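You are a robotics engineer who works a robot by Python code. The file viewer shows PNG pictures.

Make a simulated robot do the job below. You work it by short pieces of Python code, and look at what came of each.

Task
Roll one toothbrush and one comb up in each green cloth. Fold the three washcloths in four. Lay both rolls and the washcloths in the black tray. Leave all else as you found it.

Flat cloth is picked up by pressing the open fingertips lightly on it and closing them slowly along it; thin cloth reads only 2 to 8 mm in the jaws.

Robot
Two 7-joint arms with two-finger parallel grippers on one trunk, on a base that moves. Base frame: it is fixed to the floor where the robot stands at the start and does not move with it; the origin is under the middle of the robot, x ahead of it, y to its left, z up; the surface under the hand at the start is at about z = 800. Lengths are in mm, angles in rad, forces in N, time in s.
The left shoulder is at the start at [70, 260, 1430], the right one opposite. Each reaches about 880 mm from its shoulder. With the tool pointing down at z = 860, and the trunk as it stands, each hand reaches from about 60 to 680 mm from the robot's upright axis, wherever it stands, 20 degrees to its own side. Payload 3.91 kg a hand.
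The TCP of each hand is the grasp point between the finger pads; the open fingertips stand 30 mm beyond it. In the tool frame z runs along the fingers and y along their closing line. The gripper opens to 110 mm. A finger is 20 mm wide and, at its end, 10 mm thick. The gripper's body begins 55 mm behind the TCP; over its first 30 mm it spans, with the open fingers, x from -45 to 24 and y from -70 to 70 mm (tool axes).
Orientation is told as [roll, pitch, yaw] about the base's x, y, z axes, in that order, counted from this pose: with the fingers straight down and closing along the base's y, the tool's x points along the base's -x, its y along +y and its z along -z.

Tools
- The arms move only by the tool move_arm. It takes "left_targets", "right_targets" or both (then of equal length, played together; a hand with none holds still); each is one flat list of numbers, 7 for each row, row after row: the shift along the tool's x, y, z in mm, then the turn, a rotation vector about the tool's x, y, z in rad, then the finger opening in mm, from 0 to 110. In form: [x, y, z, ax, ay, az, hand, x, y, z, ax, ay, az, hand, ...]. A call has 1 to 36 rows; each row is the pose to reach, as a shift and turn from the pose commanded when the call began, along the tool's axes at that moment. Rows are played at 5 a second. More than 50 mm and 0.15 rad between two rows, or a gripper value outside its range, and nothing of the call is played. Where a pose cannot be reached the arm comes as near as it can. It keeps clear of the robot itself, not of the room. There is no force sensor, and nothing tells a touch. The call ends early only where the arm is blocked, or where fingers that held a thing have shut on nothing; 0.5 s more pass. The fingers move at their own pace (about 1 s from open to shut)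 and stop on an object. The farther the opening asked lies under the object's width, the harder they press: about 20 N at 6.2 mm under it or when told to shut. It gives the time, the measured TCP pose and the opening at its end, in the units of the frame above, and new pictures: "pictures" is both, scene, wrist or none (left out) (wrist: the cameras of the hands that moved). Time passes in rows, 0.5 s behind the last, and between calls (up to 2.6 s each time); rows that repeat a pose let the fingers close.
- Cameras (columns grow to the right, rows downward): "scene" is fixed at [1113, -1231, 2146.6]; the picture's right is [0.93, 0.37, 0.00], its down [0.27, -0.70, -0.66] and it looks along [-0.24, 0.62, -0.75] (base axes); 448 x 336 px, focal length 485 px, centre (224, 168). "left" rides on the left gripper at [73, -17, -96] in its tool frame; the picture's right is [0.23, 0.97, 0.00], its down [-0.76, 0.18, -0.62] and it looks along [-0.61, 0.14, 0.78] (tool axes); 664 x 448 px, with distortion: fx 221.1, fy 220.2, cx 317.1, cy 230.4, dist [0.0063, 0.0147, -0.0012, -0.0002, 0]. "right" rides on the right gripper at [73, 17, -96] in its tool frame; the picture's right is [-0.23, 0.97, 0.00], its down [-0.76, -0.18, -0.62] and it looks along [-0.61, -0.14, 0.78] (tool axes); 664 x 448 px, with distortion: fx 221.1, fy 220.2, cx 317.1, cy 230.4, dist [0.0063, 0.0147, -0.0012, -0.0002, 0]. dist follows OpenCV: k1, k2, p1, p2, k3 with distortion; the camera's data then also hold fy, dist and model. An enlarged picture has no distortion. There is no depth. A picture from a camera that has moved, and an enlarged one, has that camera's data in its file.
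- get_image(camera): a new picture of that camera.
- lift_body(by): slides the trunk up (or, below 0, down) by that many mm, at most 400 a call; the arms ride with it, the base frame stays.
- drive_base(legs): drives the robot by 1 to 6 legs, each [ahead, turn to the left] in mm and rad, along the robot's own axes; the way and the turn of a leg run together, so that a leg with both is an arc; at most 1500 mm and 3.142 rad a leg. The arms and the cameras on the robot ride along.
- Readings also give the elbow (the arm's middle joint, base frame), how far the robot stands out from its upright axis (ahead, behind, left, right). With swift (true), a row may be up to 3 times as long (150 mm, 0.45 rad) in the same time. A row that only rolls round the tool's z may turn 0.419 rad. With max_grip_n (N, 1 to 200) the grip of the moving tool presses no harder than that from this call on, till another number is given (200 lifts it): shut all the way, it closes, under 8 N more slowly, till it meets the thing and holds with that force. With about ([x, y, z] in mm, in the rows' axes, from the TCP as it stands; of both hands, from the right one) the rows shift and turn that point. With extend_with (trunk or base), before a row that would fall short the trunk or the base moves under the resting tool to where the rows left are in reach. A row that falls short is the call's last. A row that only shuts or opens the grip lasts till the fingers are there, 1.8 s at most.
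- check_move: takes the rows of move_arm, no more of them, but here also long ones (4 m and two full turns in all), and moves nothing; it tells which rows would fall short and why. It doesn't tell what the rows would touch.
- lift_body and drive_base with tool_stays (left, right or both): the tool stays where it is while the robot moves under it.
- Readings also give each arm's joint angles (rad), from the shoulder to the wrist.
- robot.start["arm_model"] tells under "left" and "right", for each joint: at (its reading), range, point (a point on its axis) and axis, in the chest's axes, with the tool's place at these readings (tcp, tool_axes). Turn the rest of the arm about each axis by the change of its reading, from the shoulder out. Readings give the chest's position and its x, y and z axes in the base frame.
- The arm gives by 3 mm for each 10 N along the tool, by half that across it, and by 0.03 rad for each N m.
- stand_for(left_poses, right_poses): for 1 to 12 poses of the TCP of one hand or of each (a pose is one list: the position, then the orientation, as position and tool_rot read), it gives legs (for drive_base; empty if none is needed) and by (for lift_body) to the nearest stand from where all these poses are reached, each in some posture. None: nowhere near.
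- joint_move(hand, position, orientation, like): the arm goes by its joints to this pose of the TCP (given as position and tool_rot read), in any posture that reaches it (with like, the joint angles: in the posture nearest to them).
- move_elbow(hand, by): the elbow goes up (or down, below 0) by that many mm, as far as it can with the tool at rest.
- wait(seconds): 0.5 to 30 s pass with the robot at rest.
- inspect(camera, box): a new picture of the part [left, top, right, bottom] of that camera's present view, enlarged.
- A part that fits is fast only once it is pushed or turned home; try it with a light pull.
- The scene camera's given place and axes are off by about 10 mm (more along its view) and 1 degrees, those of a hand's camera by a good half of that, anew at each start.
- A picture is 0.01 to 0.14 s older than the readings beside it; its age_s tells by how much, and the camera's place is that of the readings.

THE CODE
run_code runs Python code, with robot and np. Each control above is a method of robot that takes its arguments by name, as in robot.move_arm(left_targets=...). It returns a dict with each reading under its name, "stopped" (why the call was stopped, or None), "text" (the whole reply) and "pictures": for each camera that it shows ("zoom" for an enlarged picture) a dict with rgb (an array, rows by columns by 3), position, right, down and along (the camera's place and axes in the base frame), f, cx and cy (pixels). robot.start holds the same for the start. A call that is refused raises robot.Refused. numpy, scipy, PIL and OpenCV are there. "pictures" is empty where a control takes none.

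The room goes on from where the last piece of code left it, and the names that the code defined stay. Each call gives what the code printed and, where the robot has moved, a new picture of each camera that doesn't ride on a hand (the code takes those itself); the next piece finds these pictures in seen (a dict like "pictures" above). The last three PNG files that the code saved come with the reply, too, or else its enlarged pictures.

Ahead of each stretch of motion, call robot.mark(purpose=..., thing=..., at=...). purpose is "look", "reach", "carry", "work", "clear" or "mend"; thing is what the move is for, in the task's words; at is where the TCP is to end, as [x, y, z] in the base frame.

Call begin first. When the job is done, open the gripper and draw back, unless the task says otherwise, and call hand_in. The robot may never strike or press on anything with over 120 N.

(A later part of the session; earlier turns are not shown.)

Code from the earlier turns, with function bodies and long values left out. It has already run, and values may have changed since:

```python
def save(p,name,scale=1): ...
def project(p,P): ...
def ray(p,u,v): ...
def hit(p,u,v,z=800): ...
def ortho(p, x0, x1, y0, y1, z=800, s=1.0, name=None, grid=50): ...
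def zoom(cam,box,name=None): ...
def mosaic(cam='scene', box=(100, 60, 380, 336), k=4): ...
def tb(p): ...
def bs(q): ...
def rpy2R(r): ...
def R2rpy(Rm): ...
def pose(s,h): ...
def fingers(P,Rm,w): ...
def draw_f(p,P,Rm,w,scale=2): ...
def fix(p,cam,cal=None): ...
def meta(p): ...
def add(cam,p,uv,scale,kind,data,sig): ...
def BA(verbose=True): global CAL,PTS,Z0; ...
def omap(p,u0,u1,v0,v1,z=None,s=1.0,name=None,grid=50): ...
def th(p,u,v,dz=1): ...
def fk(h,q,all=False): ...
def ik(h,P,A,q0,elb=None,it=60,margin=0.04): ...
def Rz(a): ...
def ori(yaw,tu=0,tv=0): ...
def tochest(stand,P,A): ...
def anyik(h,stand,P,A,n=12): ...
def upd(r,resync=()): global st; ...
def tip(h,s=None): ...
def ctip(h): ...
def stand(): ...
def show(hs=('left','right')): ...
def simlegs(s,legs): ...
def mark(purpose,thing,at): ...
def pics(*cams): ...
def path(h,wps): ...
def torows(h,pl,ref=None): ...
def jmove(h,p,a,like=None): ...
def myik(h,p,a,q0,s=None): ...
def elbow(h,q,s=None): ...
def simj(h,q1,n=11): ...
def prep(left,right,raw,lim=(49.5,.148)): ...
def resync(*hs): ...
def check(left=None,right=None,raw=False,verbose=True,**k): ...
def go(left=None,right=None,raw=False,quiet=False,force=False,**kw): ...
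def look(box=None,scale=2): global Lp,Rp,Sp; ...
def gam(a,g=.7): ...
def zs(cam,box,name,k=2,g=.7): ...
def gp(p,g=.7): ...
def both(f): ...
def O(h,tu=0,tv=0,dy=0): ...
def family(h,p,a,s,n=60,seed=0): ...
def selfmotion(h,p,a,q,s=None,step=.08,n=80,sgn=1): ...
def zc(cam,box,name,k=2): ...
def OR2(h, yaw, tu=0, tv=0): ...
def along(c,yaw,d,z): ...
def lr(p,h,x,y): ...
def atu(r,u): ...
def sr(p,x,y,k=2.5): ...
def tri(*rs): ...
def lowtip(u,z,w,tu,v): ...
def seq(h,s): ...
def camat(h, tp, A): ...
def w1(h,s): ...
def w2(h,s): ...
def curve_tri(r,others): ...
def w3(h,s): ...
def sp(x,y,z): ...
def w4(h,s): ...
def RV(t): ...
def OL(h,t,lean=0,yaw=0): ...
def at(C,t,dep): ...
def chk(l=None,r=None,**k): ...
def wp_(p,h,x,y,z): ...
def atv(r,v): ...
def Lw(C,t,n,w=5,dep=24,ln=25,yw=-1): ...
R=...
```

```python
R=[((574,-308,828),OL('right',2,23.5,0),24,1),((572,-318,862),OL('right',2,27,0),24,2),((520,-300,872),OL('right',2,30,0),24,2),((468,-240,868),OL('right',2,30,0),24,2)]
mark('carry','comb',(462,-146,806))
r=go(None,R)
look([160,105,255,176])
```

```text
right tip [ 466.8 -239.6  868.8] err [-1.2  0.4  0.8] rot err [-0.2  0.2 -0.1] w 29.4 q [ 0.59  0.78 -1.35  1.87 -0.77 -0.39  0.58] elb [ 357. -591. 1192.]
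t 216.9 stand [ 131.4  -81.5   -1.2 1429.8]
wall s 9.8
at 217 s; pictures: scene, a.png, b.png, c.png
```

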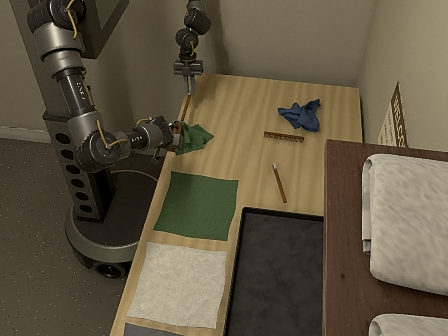

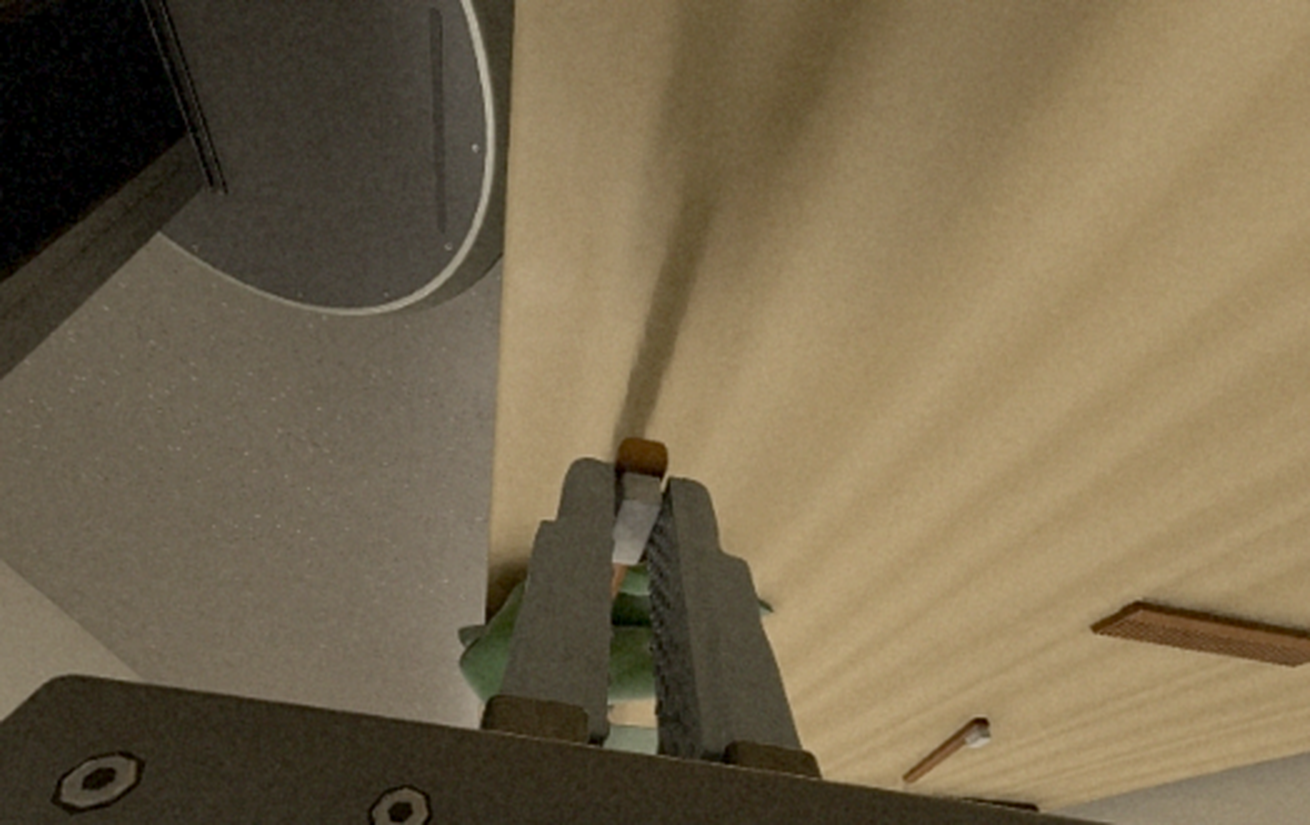

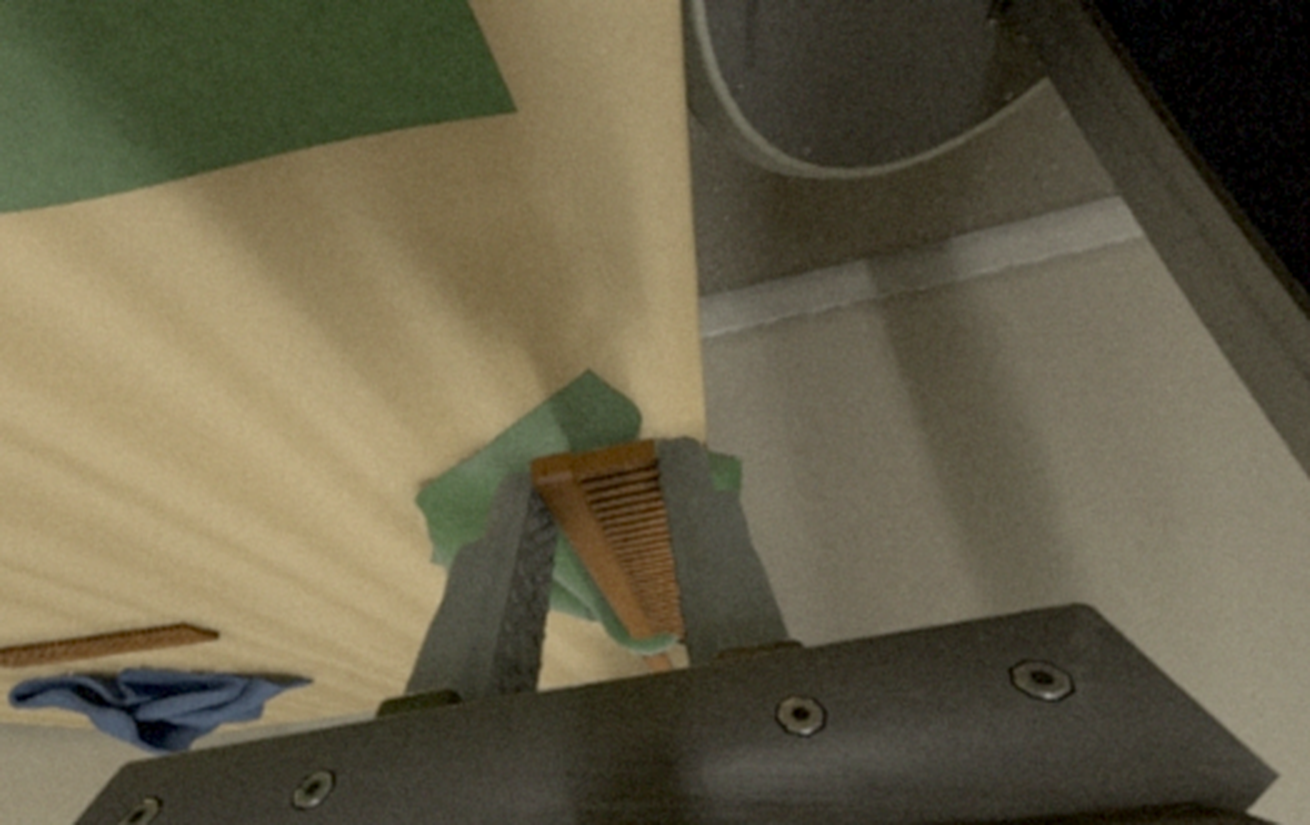

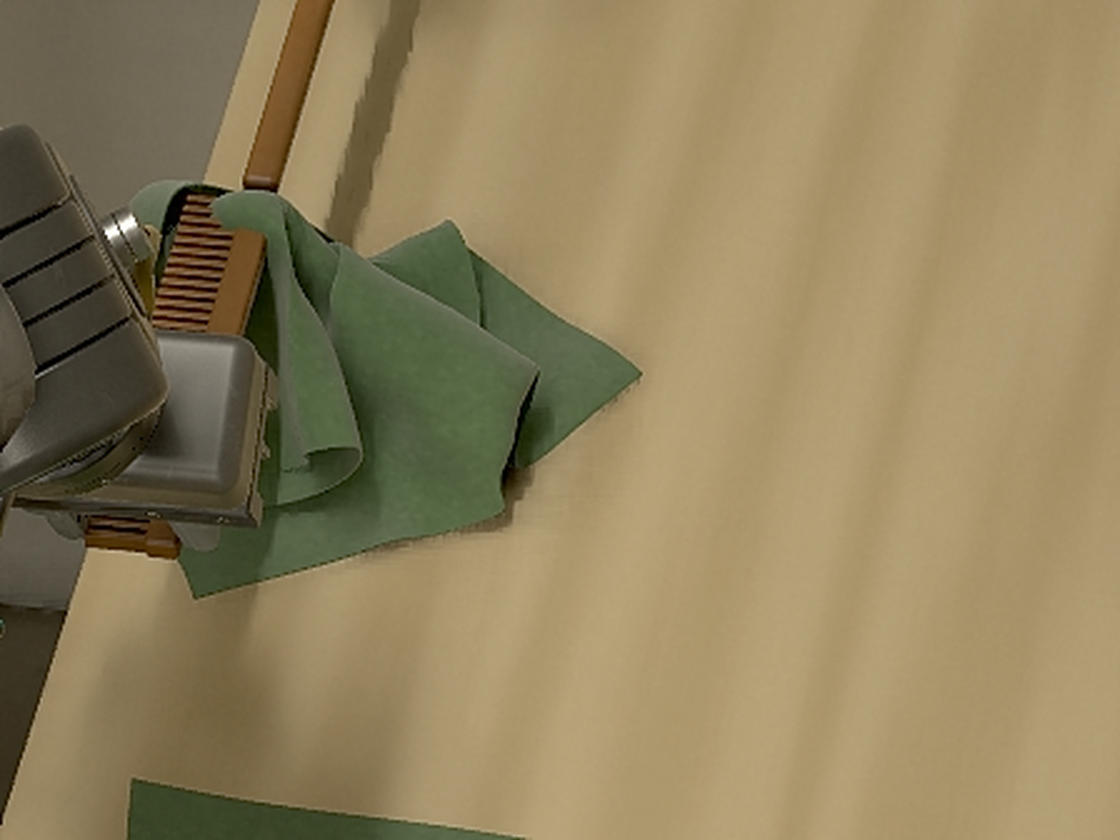

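```python
print(sp(642,374,801),sp(430,400,806),sp(345,245,830),sp(538,372,812),sp(503,512,805),sp(195,598,801),sp(447,220,805))
AL3=OL('left',-36,20,0)
L=[((520,40,895),OL('left',-10,18,0),4,2),((552,-50,870),OL('left',-30,20,0),4,3),((548,-92,830),AL3,4,2),((546,-96,810.5),AL3,4,2)]
print(chk(L,None))
mark('mend','green cloth',(546,-96,811))
r=go(L,None)
look([160,105,255,176])
```

```text
[600.7 -87.9 801. ] [ 533.5 -115.9  806. ] [497.  -71.1 830. ] [ 568.  -103.3  812. ] [ 566.3 -162.7  805. ] [ 473.5 -212.3  801. ] [523.2 -27.3 805. ]
(True, '9 rows: every row is in reach')
STOPPED: stopped in row 6 (left hand): the held thing left the tool; the commanded pose is now the measured one
['stopped in row 6 (left hand): the held thing left the tool; the commanded pose is now the measured one']
left tip [551.5 -57.5 867.1] err [ 5.5 38.5 56.6] rot err [-0.  -5.1 -0.2] w 3.1 q [ 1.    0.08 -1.6   0.81 -1.28  0.26  0.78] elb [ 527.  167. 1224.]
t 218.6 stand [ 132.   -85.    -1.2 1429.7]
Traceback (most recent call last):
  File "code123", line 6, in <module>
    r=go(L,None)
  File "code25", line 27, in go
    show(pls.keys()); resync(*pls); raise RuntimeError('call ended early')
                                    ^^^^^^^^^^^^^^^^^^^^^^^^^^^^^^^^^^^^^^
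RuntimeError: call ended early
at 219 s; pictures: scene
```

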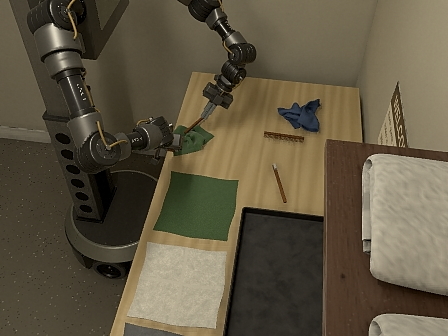

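```python
look([160,95,255,166]); show()
```

```text
left tip [551.5 -57.5 867.1] err [0. 0. 0.] rot err [0. 0. 0.] w 3.1 q [ 1.    0.08 -1.6   0.81 -1.28  0.26  0.78] elb [ 527.  167. 1224.]
right tip [ 467.3 -241.8  868.4] err [-0.7 -1.8  0.4] rot err [0.1 0.3 0. ] w 29.4 q [ 0.59  0.78 -1.35  1.87 -0.77 -0.39  0.58] elb [ 357. -591. 1192.]
t 218.6 stand [ 132.   -85.    -1.2 1429.7]
at 219 s; pictures: a.png, b.png, c.png
```

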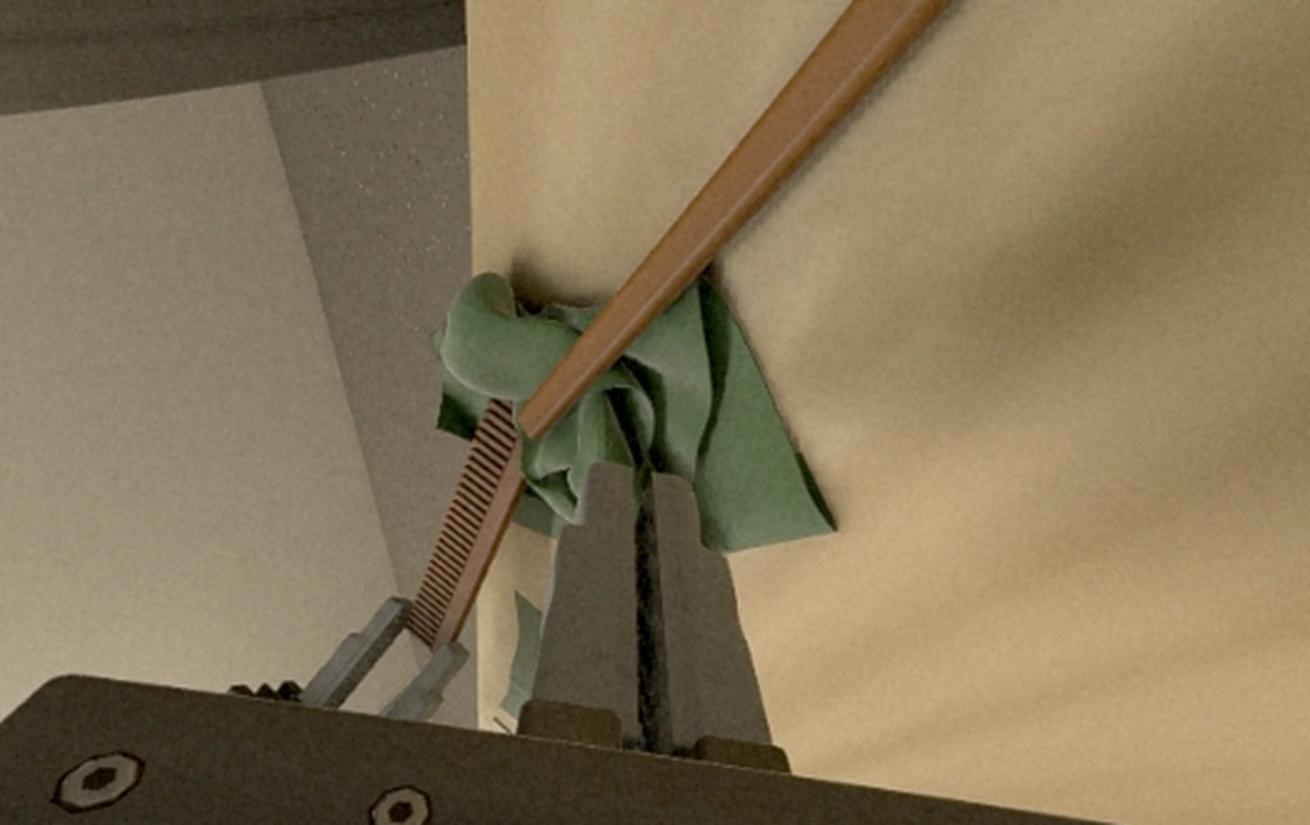

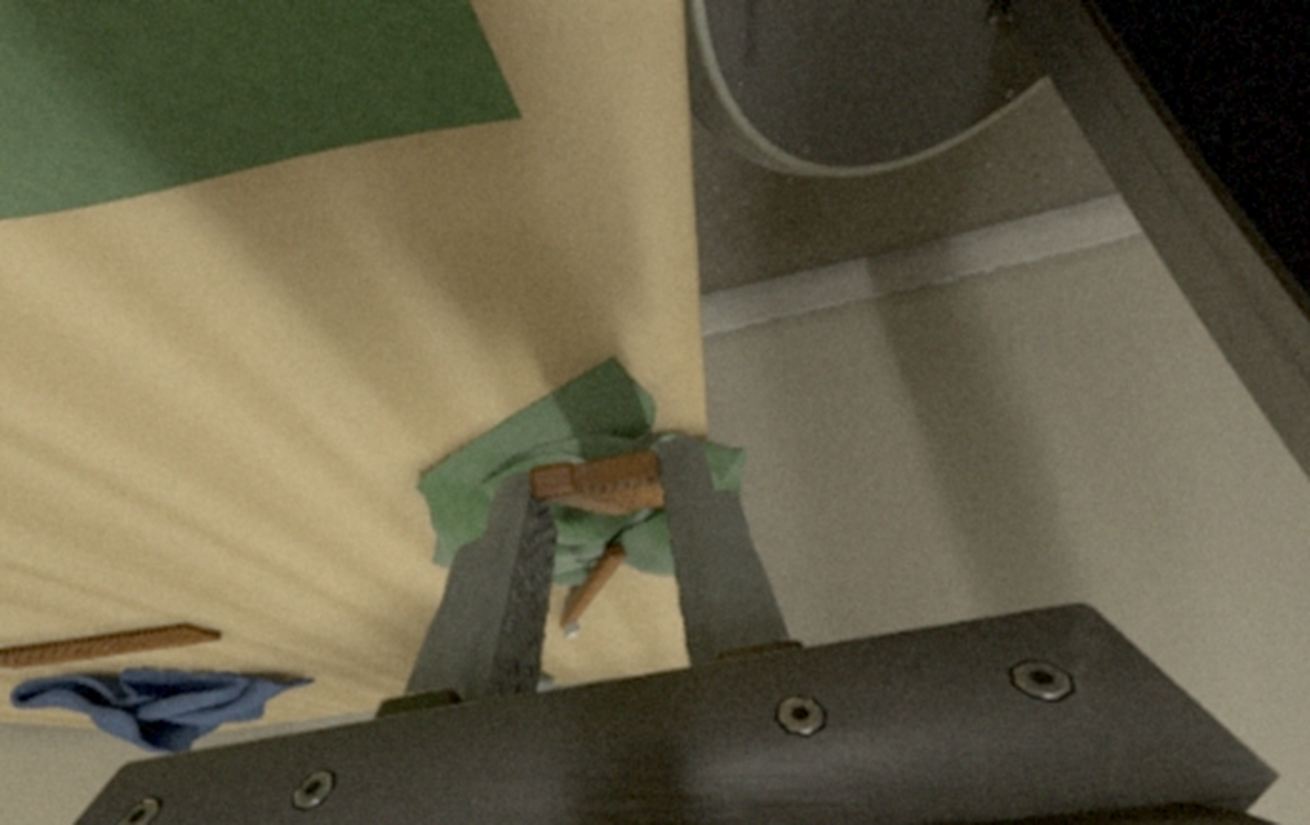

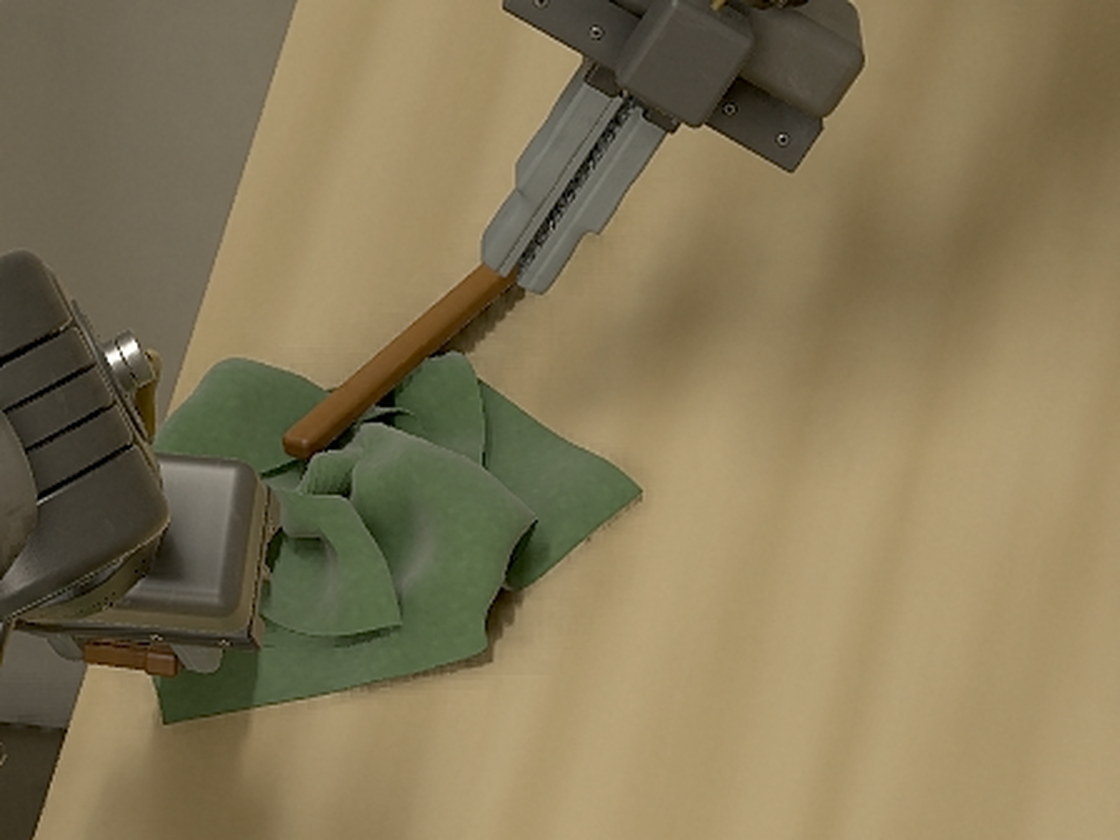

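```python
AL3=OL('left',-8,20,0)
L=[((548,-95,845),OL('left',-18,20,0),0,2),((546,-108,815),AL3,0,2),((546,-109,804),AL3,0,1),((546,-109,804),AL3,0,1),((590,-105,804),AL3,0,2),((640,-100,804),AL3,0,2)]
mark('mend','green cloth',(640,-100,804))
r=go(L,None)
look([160,100,255,171])
```

```text
left tip [639.7 -99.1 805.5] err [-0.3  0.9  1.5] rot err [-0.   0.3 -0. ] w 0.0 q [ 0.96 -0.1  -1.67  0.48 -0.94  0.13  0.58] elb [ 510.  100. 1213.]
t 221.2 stand [ 131.3  -82.8   -1.2 1429.7]
wall s 11.6
at 222 s; pictures: scene, a.png, b.png, c.png
```

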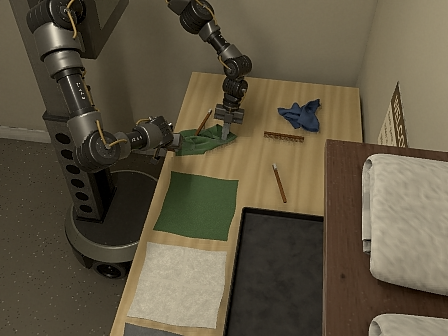

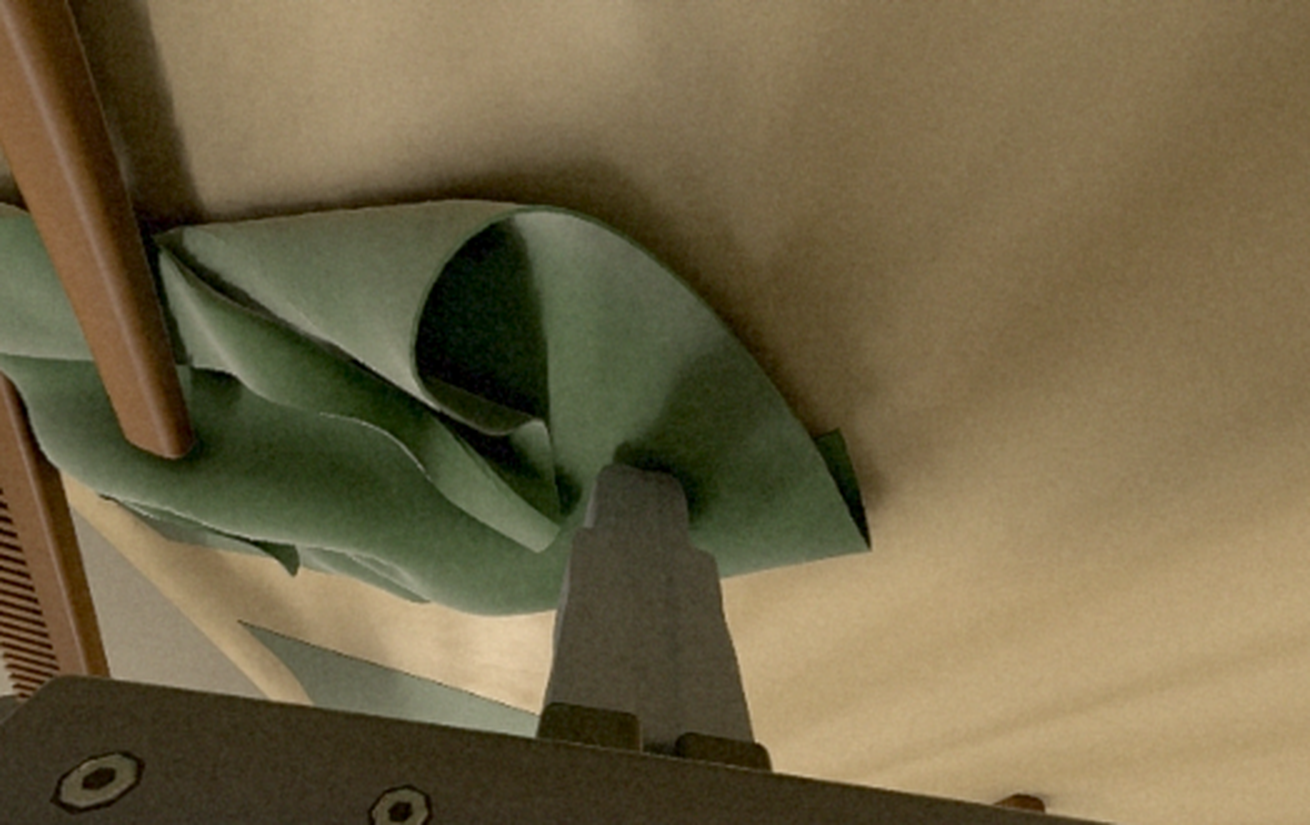

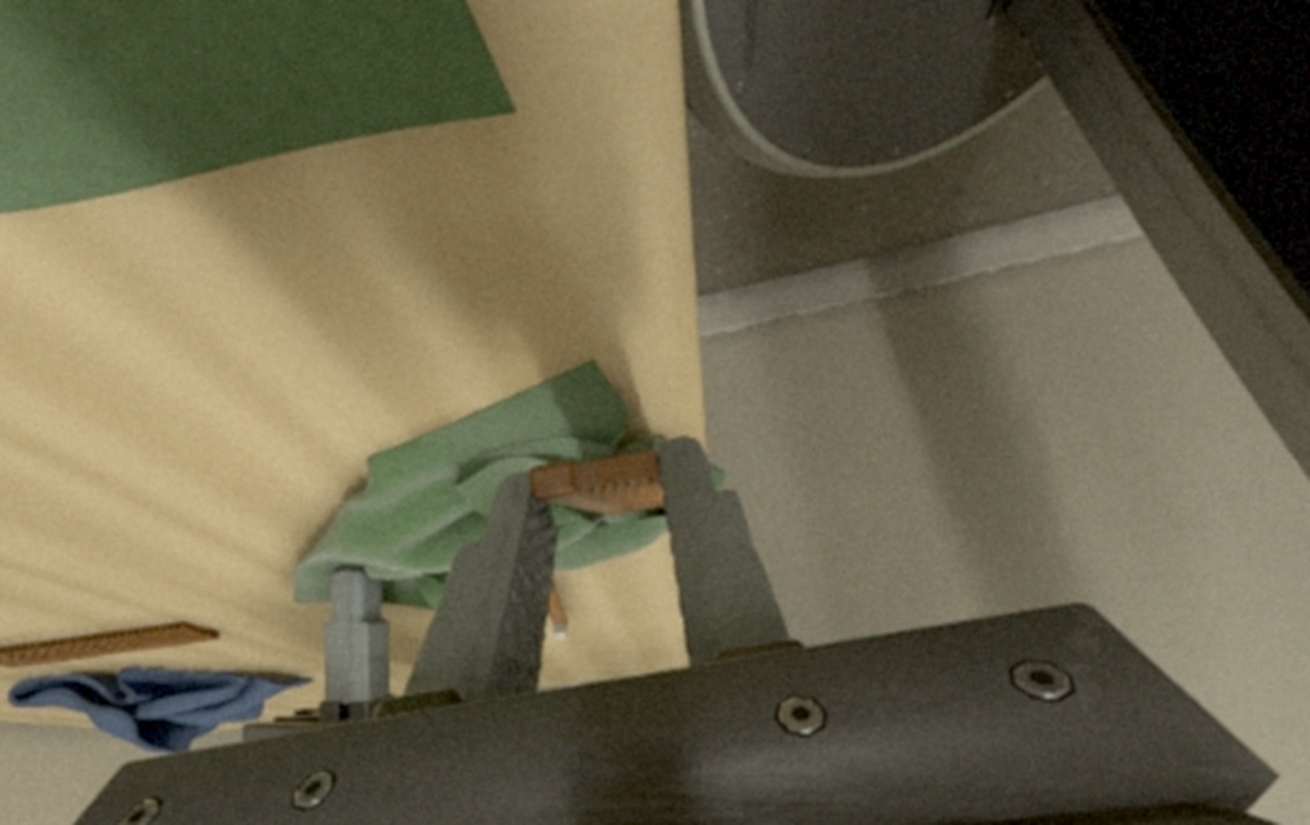

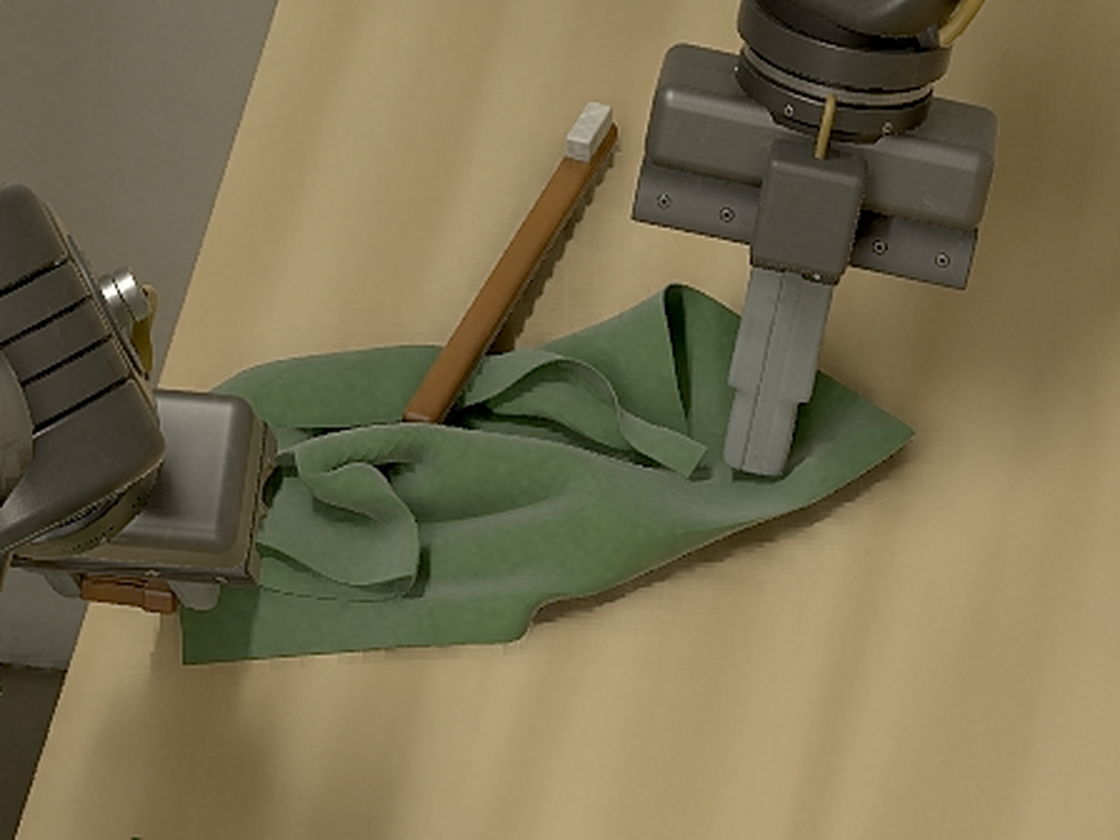

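```python
R=[((466,-300,888),OL('right',2,32,0),24,3),((462,-365,912),OL('right',2,34,0),24,3)]
mark('mend','comb',(462,-365,912))
r=go(None,R)
look([150,105,245,176])
```

```text
right tip [ 461.1 -365.3  913.1] err [-0.9 -0.3  1.1] rot err [-0.3  0.2 -0.1] w 29.4 q [ 0.57  1.11 -1.27  1.91 -0.74 -0.07  0.44] elb [ 302. -671. 1269.]
t 223.3 stand [ 131.1  -82.3   -1.2 1429.7]
wall s 6.7
at 223 s; pictures: scene, a.png, b.png, c.png
```

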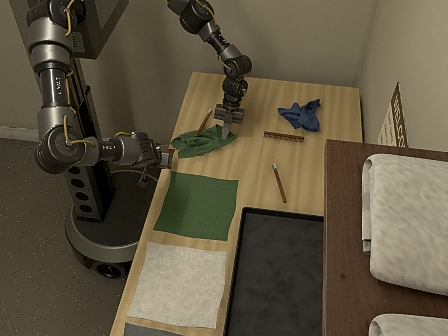

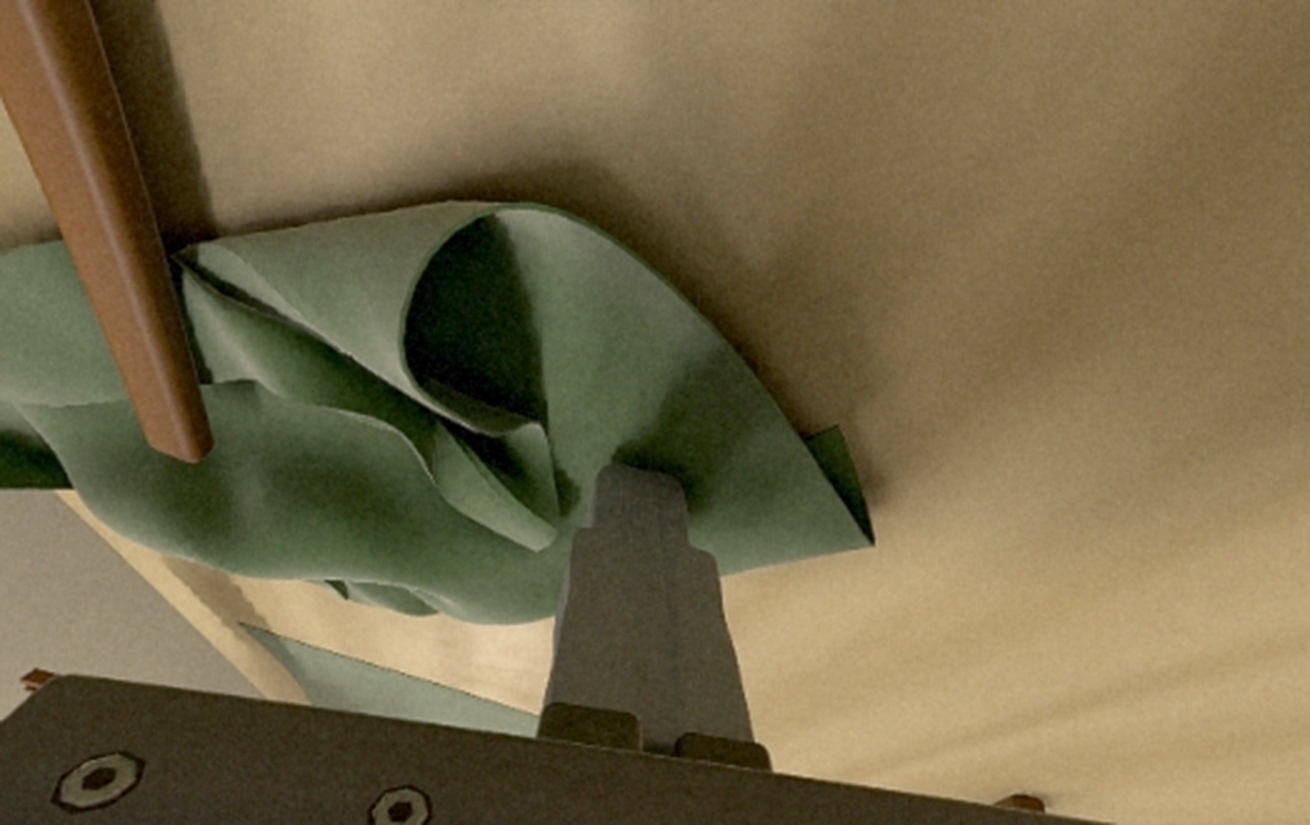

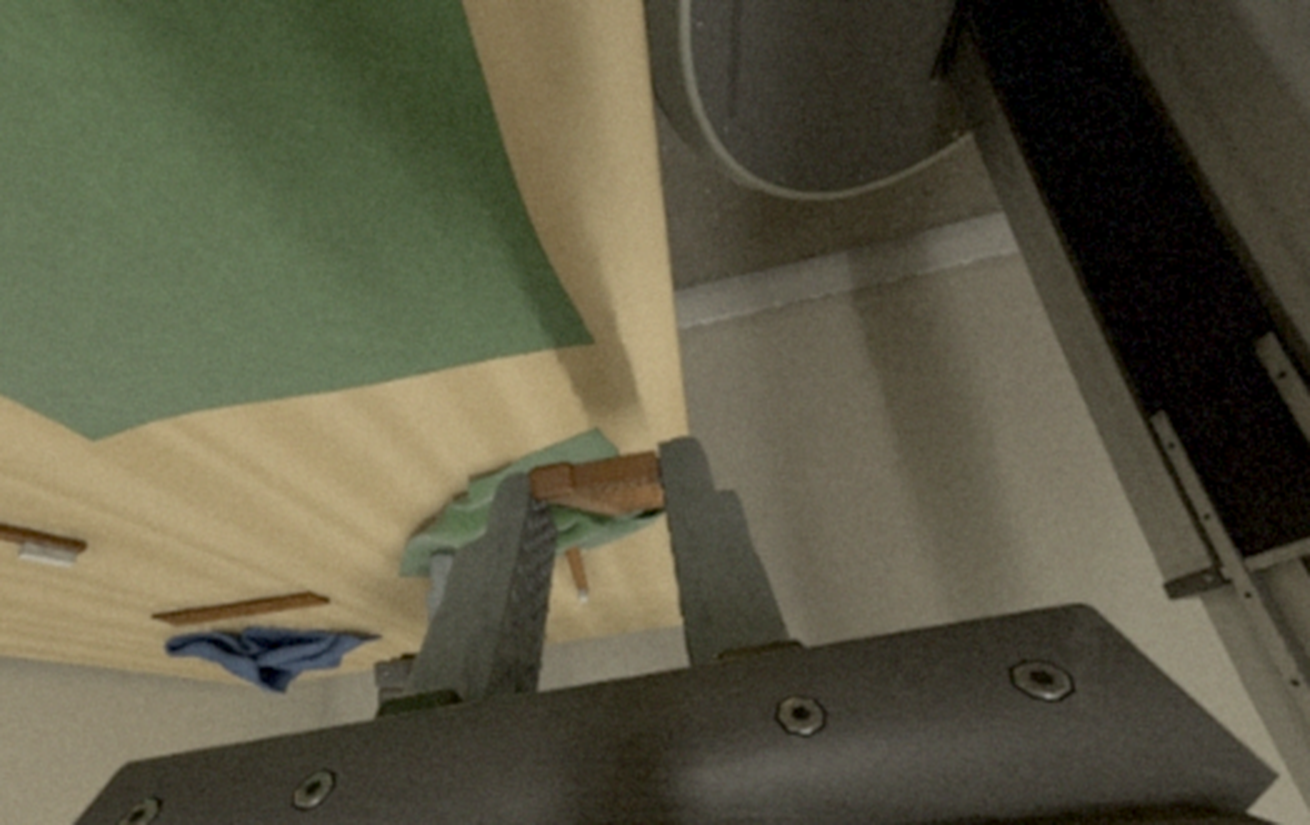

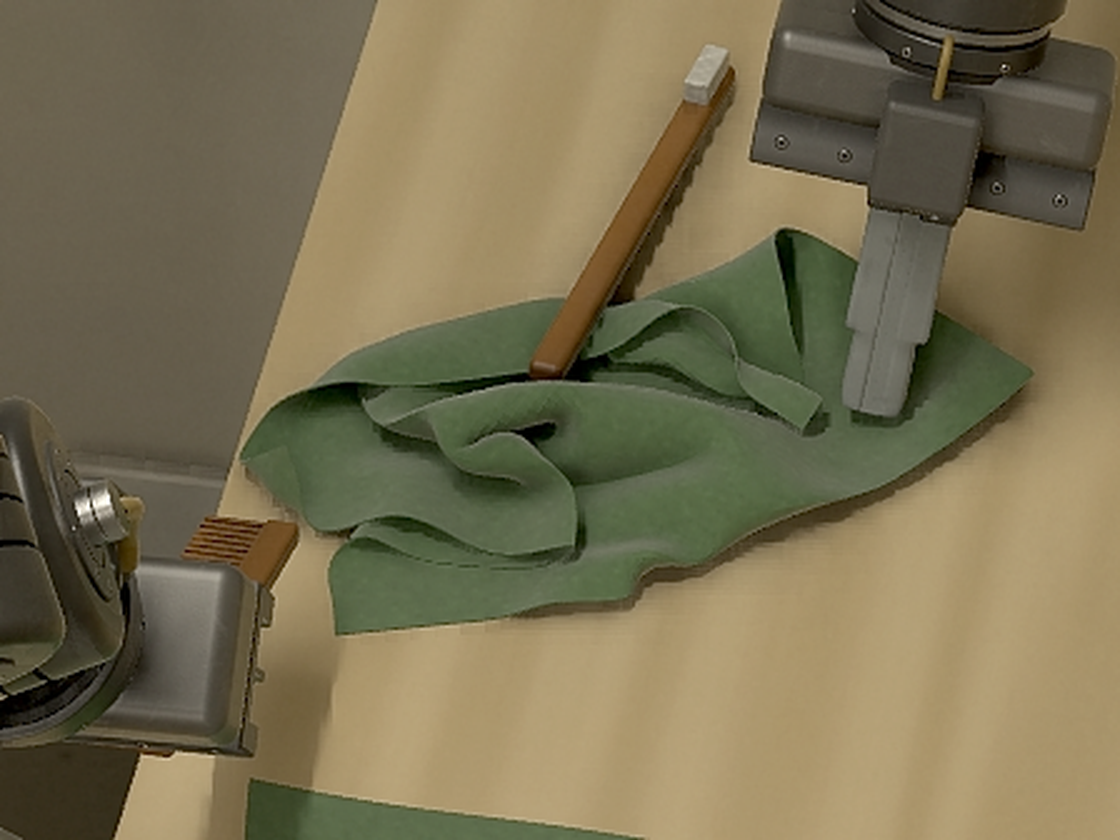

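```python
print('tail',tri(lr(Lp,'left',183,447),sr(Sp,548,368)),'head',sp(714,58,816),sp(700,92,816),'heap',[sp(*p,808) for p in [(240,458),(340,360),(450,315),(555,298)]])
print('combend',tri(lr(Lp,'left',35,678),sr(Sp,296,526)))
L=[((638,-97,830),OL('left',-5,20,0),6,2),((600,-10,880),OL('left',2,18,-6),20,3),((552,60,880),OL('left',6,15,-14),28,3),((550,62,872),OL('left',6,15,-14),28,3)]
R=[((462,-340,915),OL('right',2,34,0),24,2),((465,-215,915),OL('right',2,33,0),24,3),((468,-90,905),OL('right',2,31,0),24,3),((468,-30,872),OL('right',2,30,0),24,3)]
mark('carry','comb',(468,-25,806))
r=go(L,R)
look([150,85,245,156])
```

```text
tail (array([ 533.1, -112.9,  818.2]), [0.3, 0.3]) head [562.6  51.1 816. ] [560.6  32.7 816. ] heap [array([ 438.3, -160.1,  808. ]), array([ 461.5, -109.7,  808. ]), array([493.8, -82.7, 808. ]), array([527.4, -69.2, 808. ])]
combend (array([ 468.5, -223.5,  854.8]), [8.5, 8.5])
left tip [549.9  63.8 872.1] err [-0.1  1.8  0.1] rot err [-0.3 -0.1 -0.1] w 28.1 q [ 0.92  0.61 -1.61  1.73 -0.92 -0.45  0.64] elb [ 471.  362. 1230.]
right tip [466.5 -29.7 872.6] err [-1.5  0.3  0.6] rot err [0.1 0.1 0.2] w 29.4 q [ 0.65  0.27 -1.43  1.68 -0.84 -0.65  0.81] elb [ 422. -419. 1134.]
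t 226.0 stand [ 131.6  -82.    -1.2 1429.3]
wall s 5.9
at 226 s; pictures: scene, a.png, b.png, c.png
```

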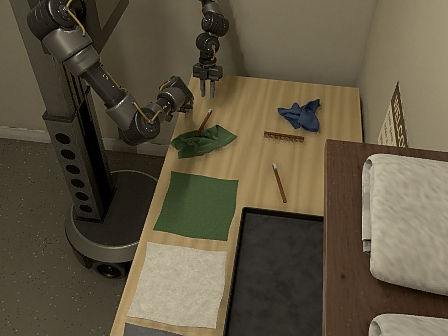

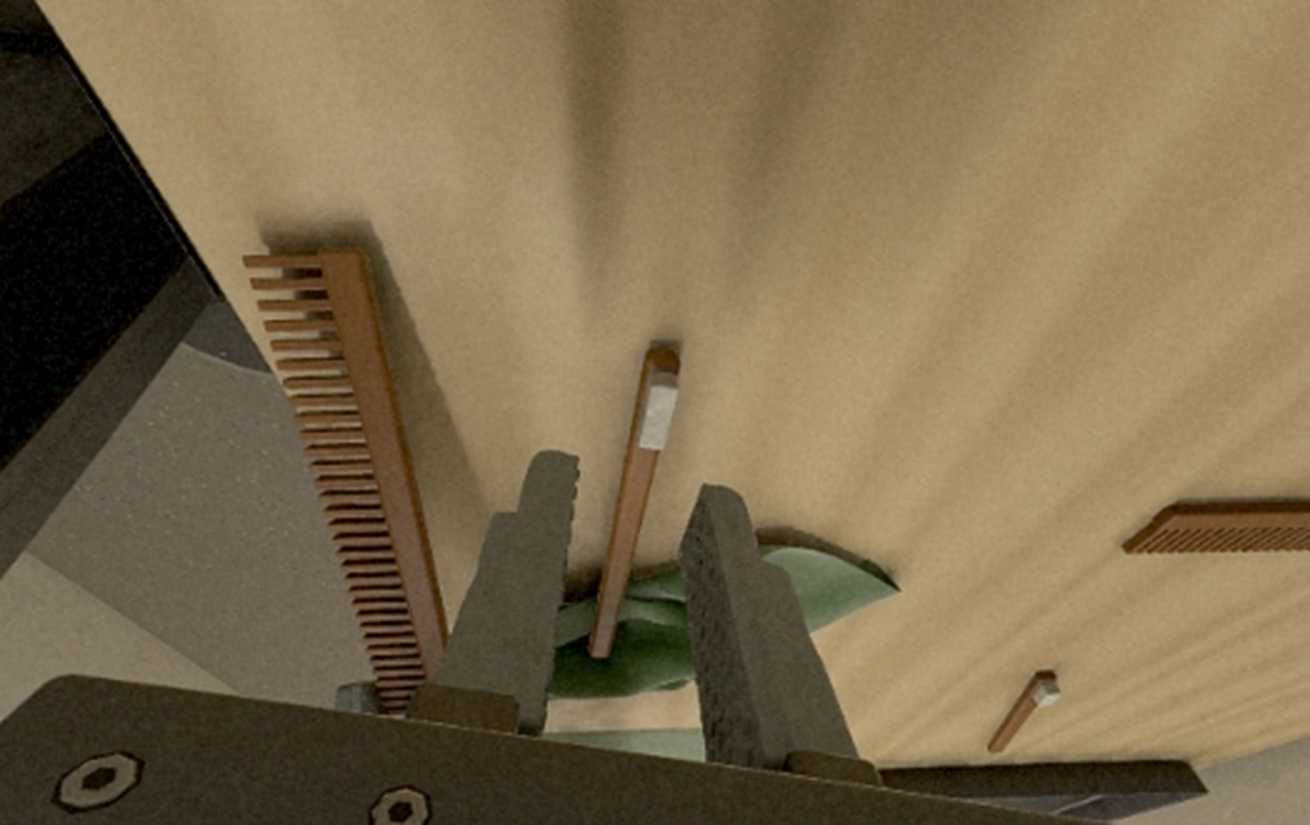

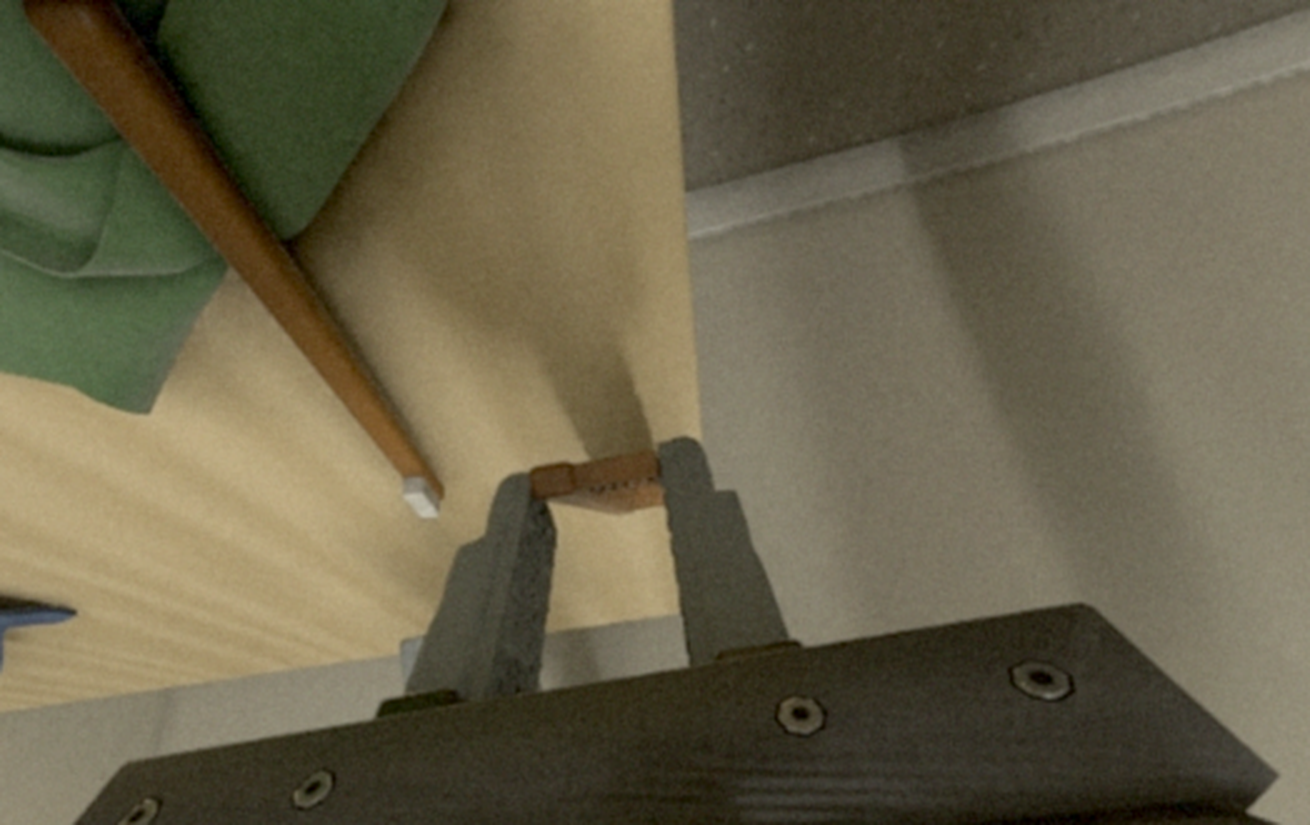

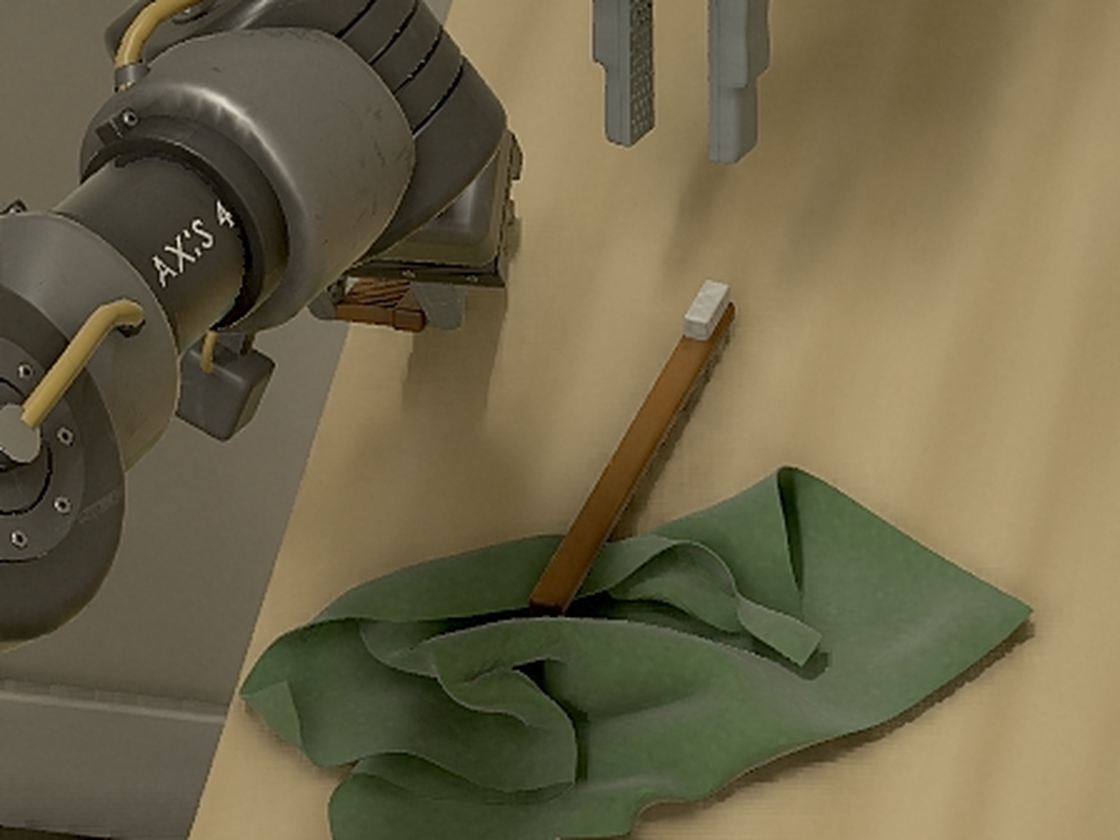

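```python
AC=OL('right',1.5,30,0)
R=[((470,-42,845),AC,24,2),((471,-50,815),AC,24,2),((471,-51,806.2),AC,24,2),((471,-51,806.2),AC,38,1),((471,-72,850),AC,44,2),((475,-150,895),OL('right',4,22,0),48,3)]
mark('carry','comb',(471,-51,806))
r=go(None,R)
look([150,85,245,156])
print(wp_(Lp,'left',662,352,805))
```

```text
right tip [ 474.6 -150.6  896.2] err [-0.4 -0.6  1.2] rot err [-0.2  0.2  0. ] w 46.5 q [ 0.73  0.5  -1.42  1.92 -1.04 -0.68  0.98] elb [ 426. -502. 1173.]
t 229.2 stand [ 131.7  -81.4   -1.2 1429.8]
wall s 4.0
[562.   63.8 805. ]
at 229 s; pictures: scene, a.png, b.png, c.png
```

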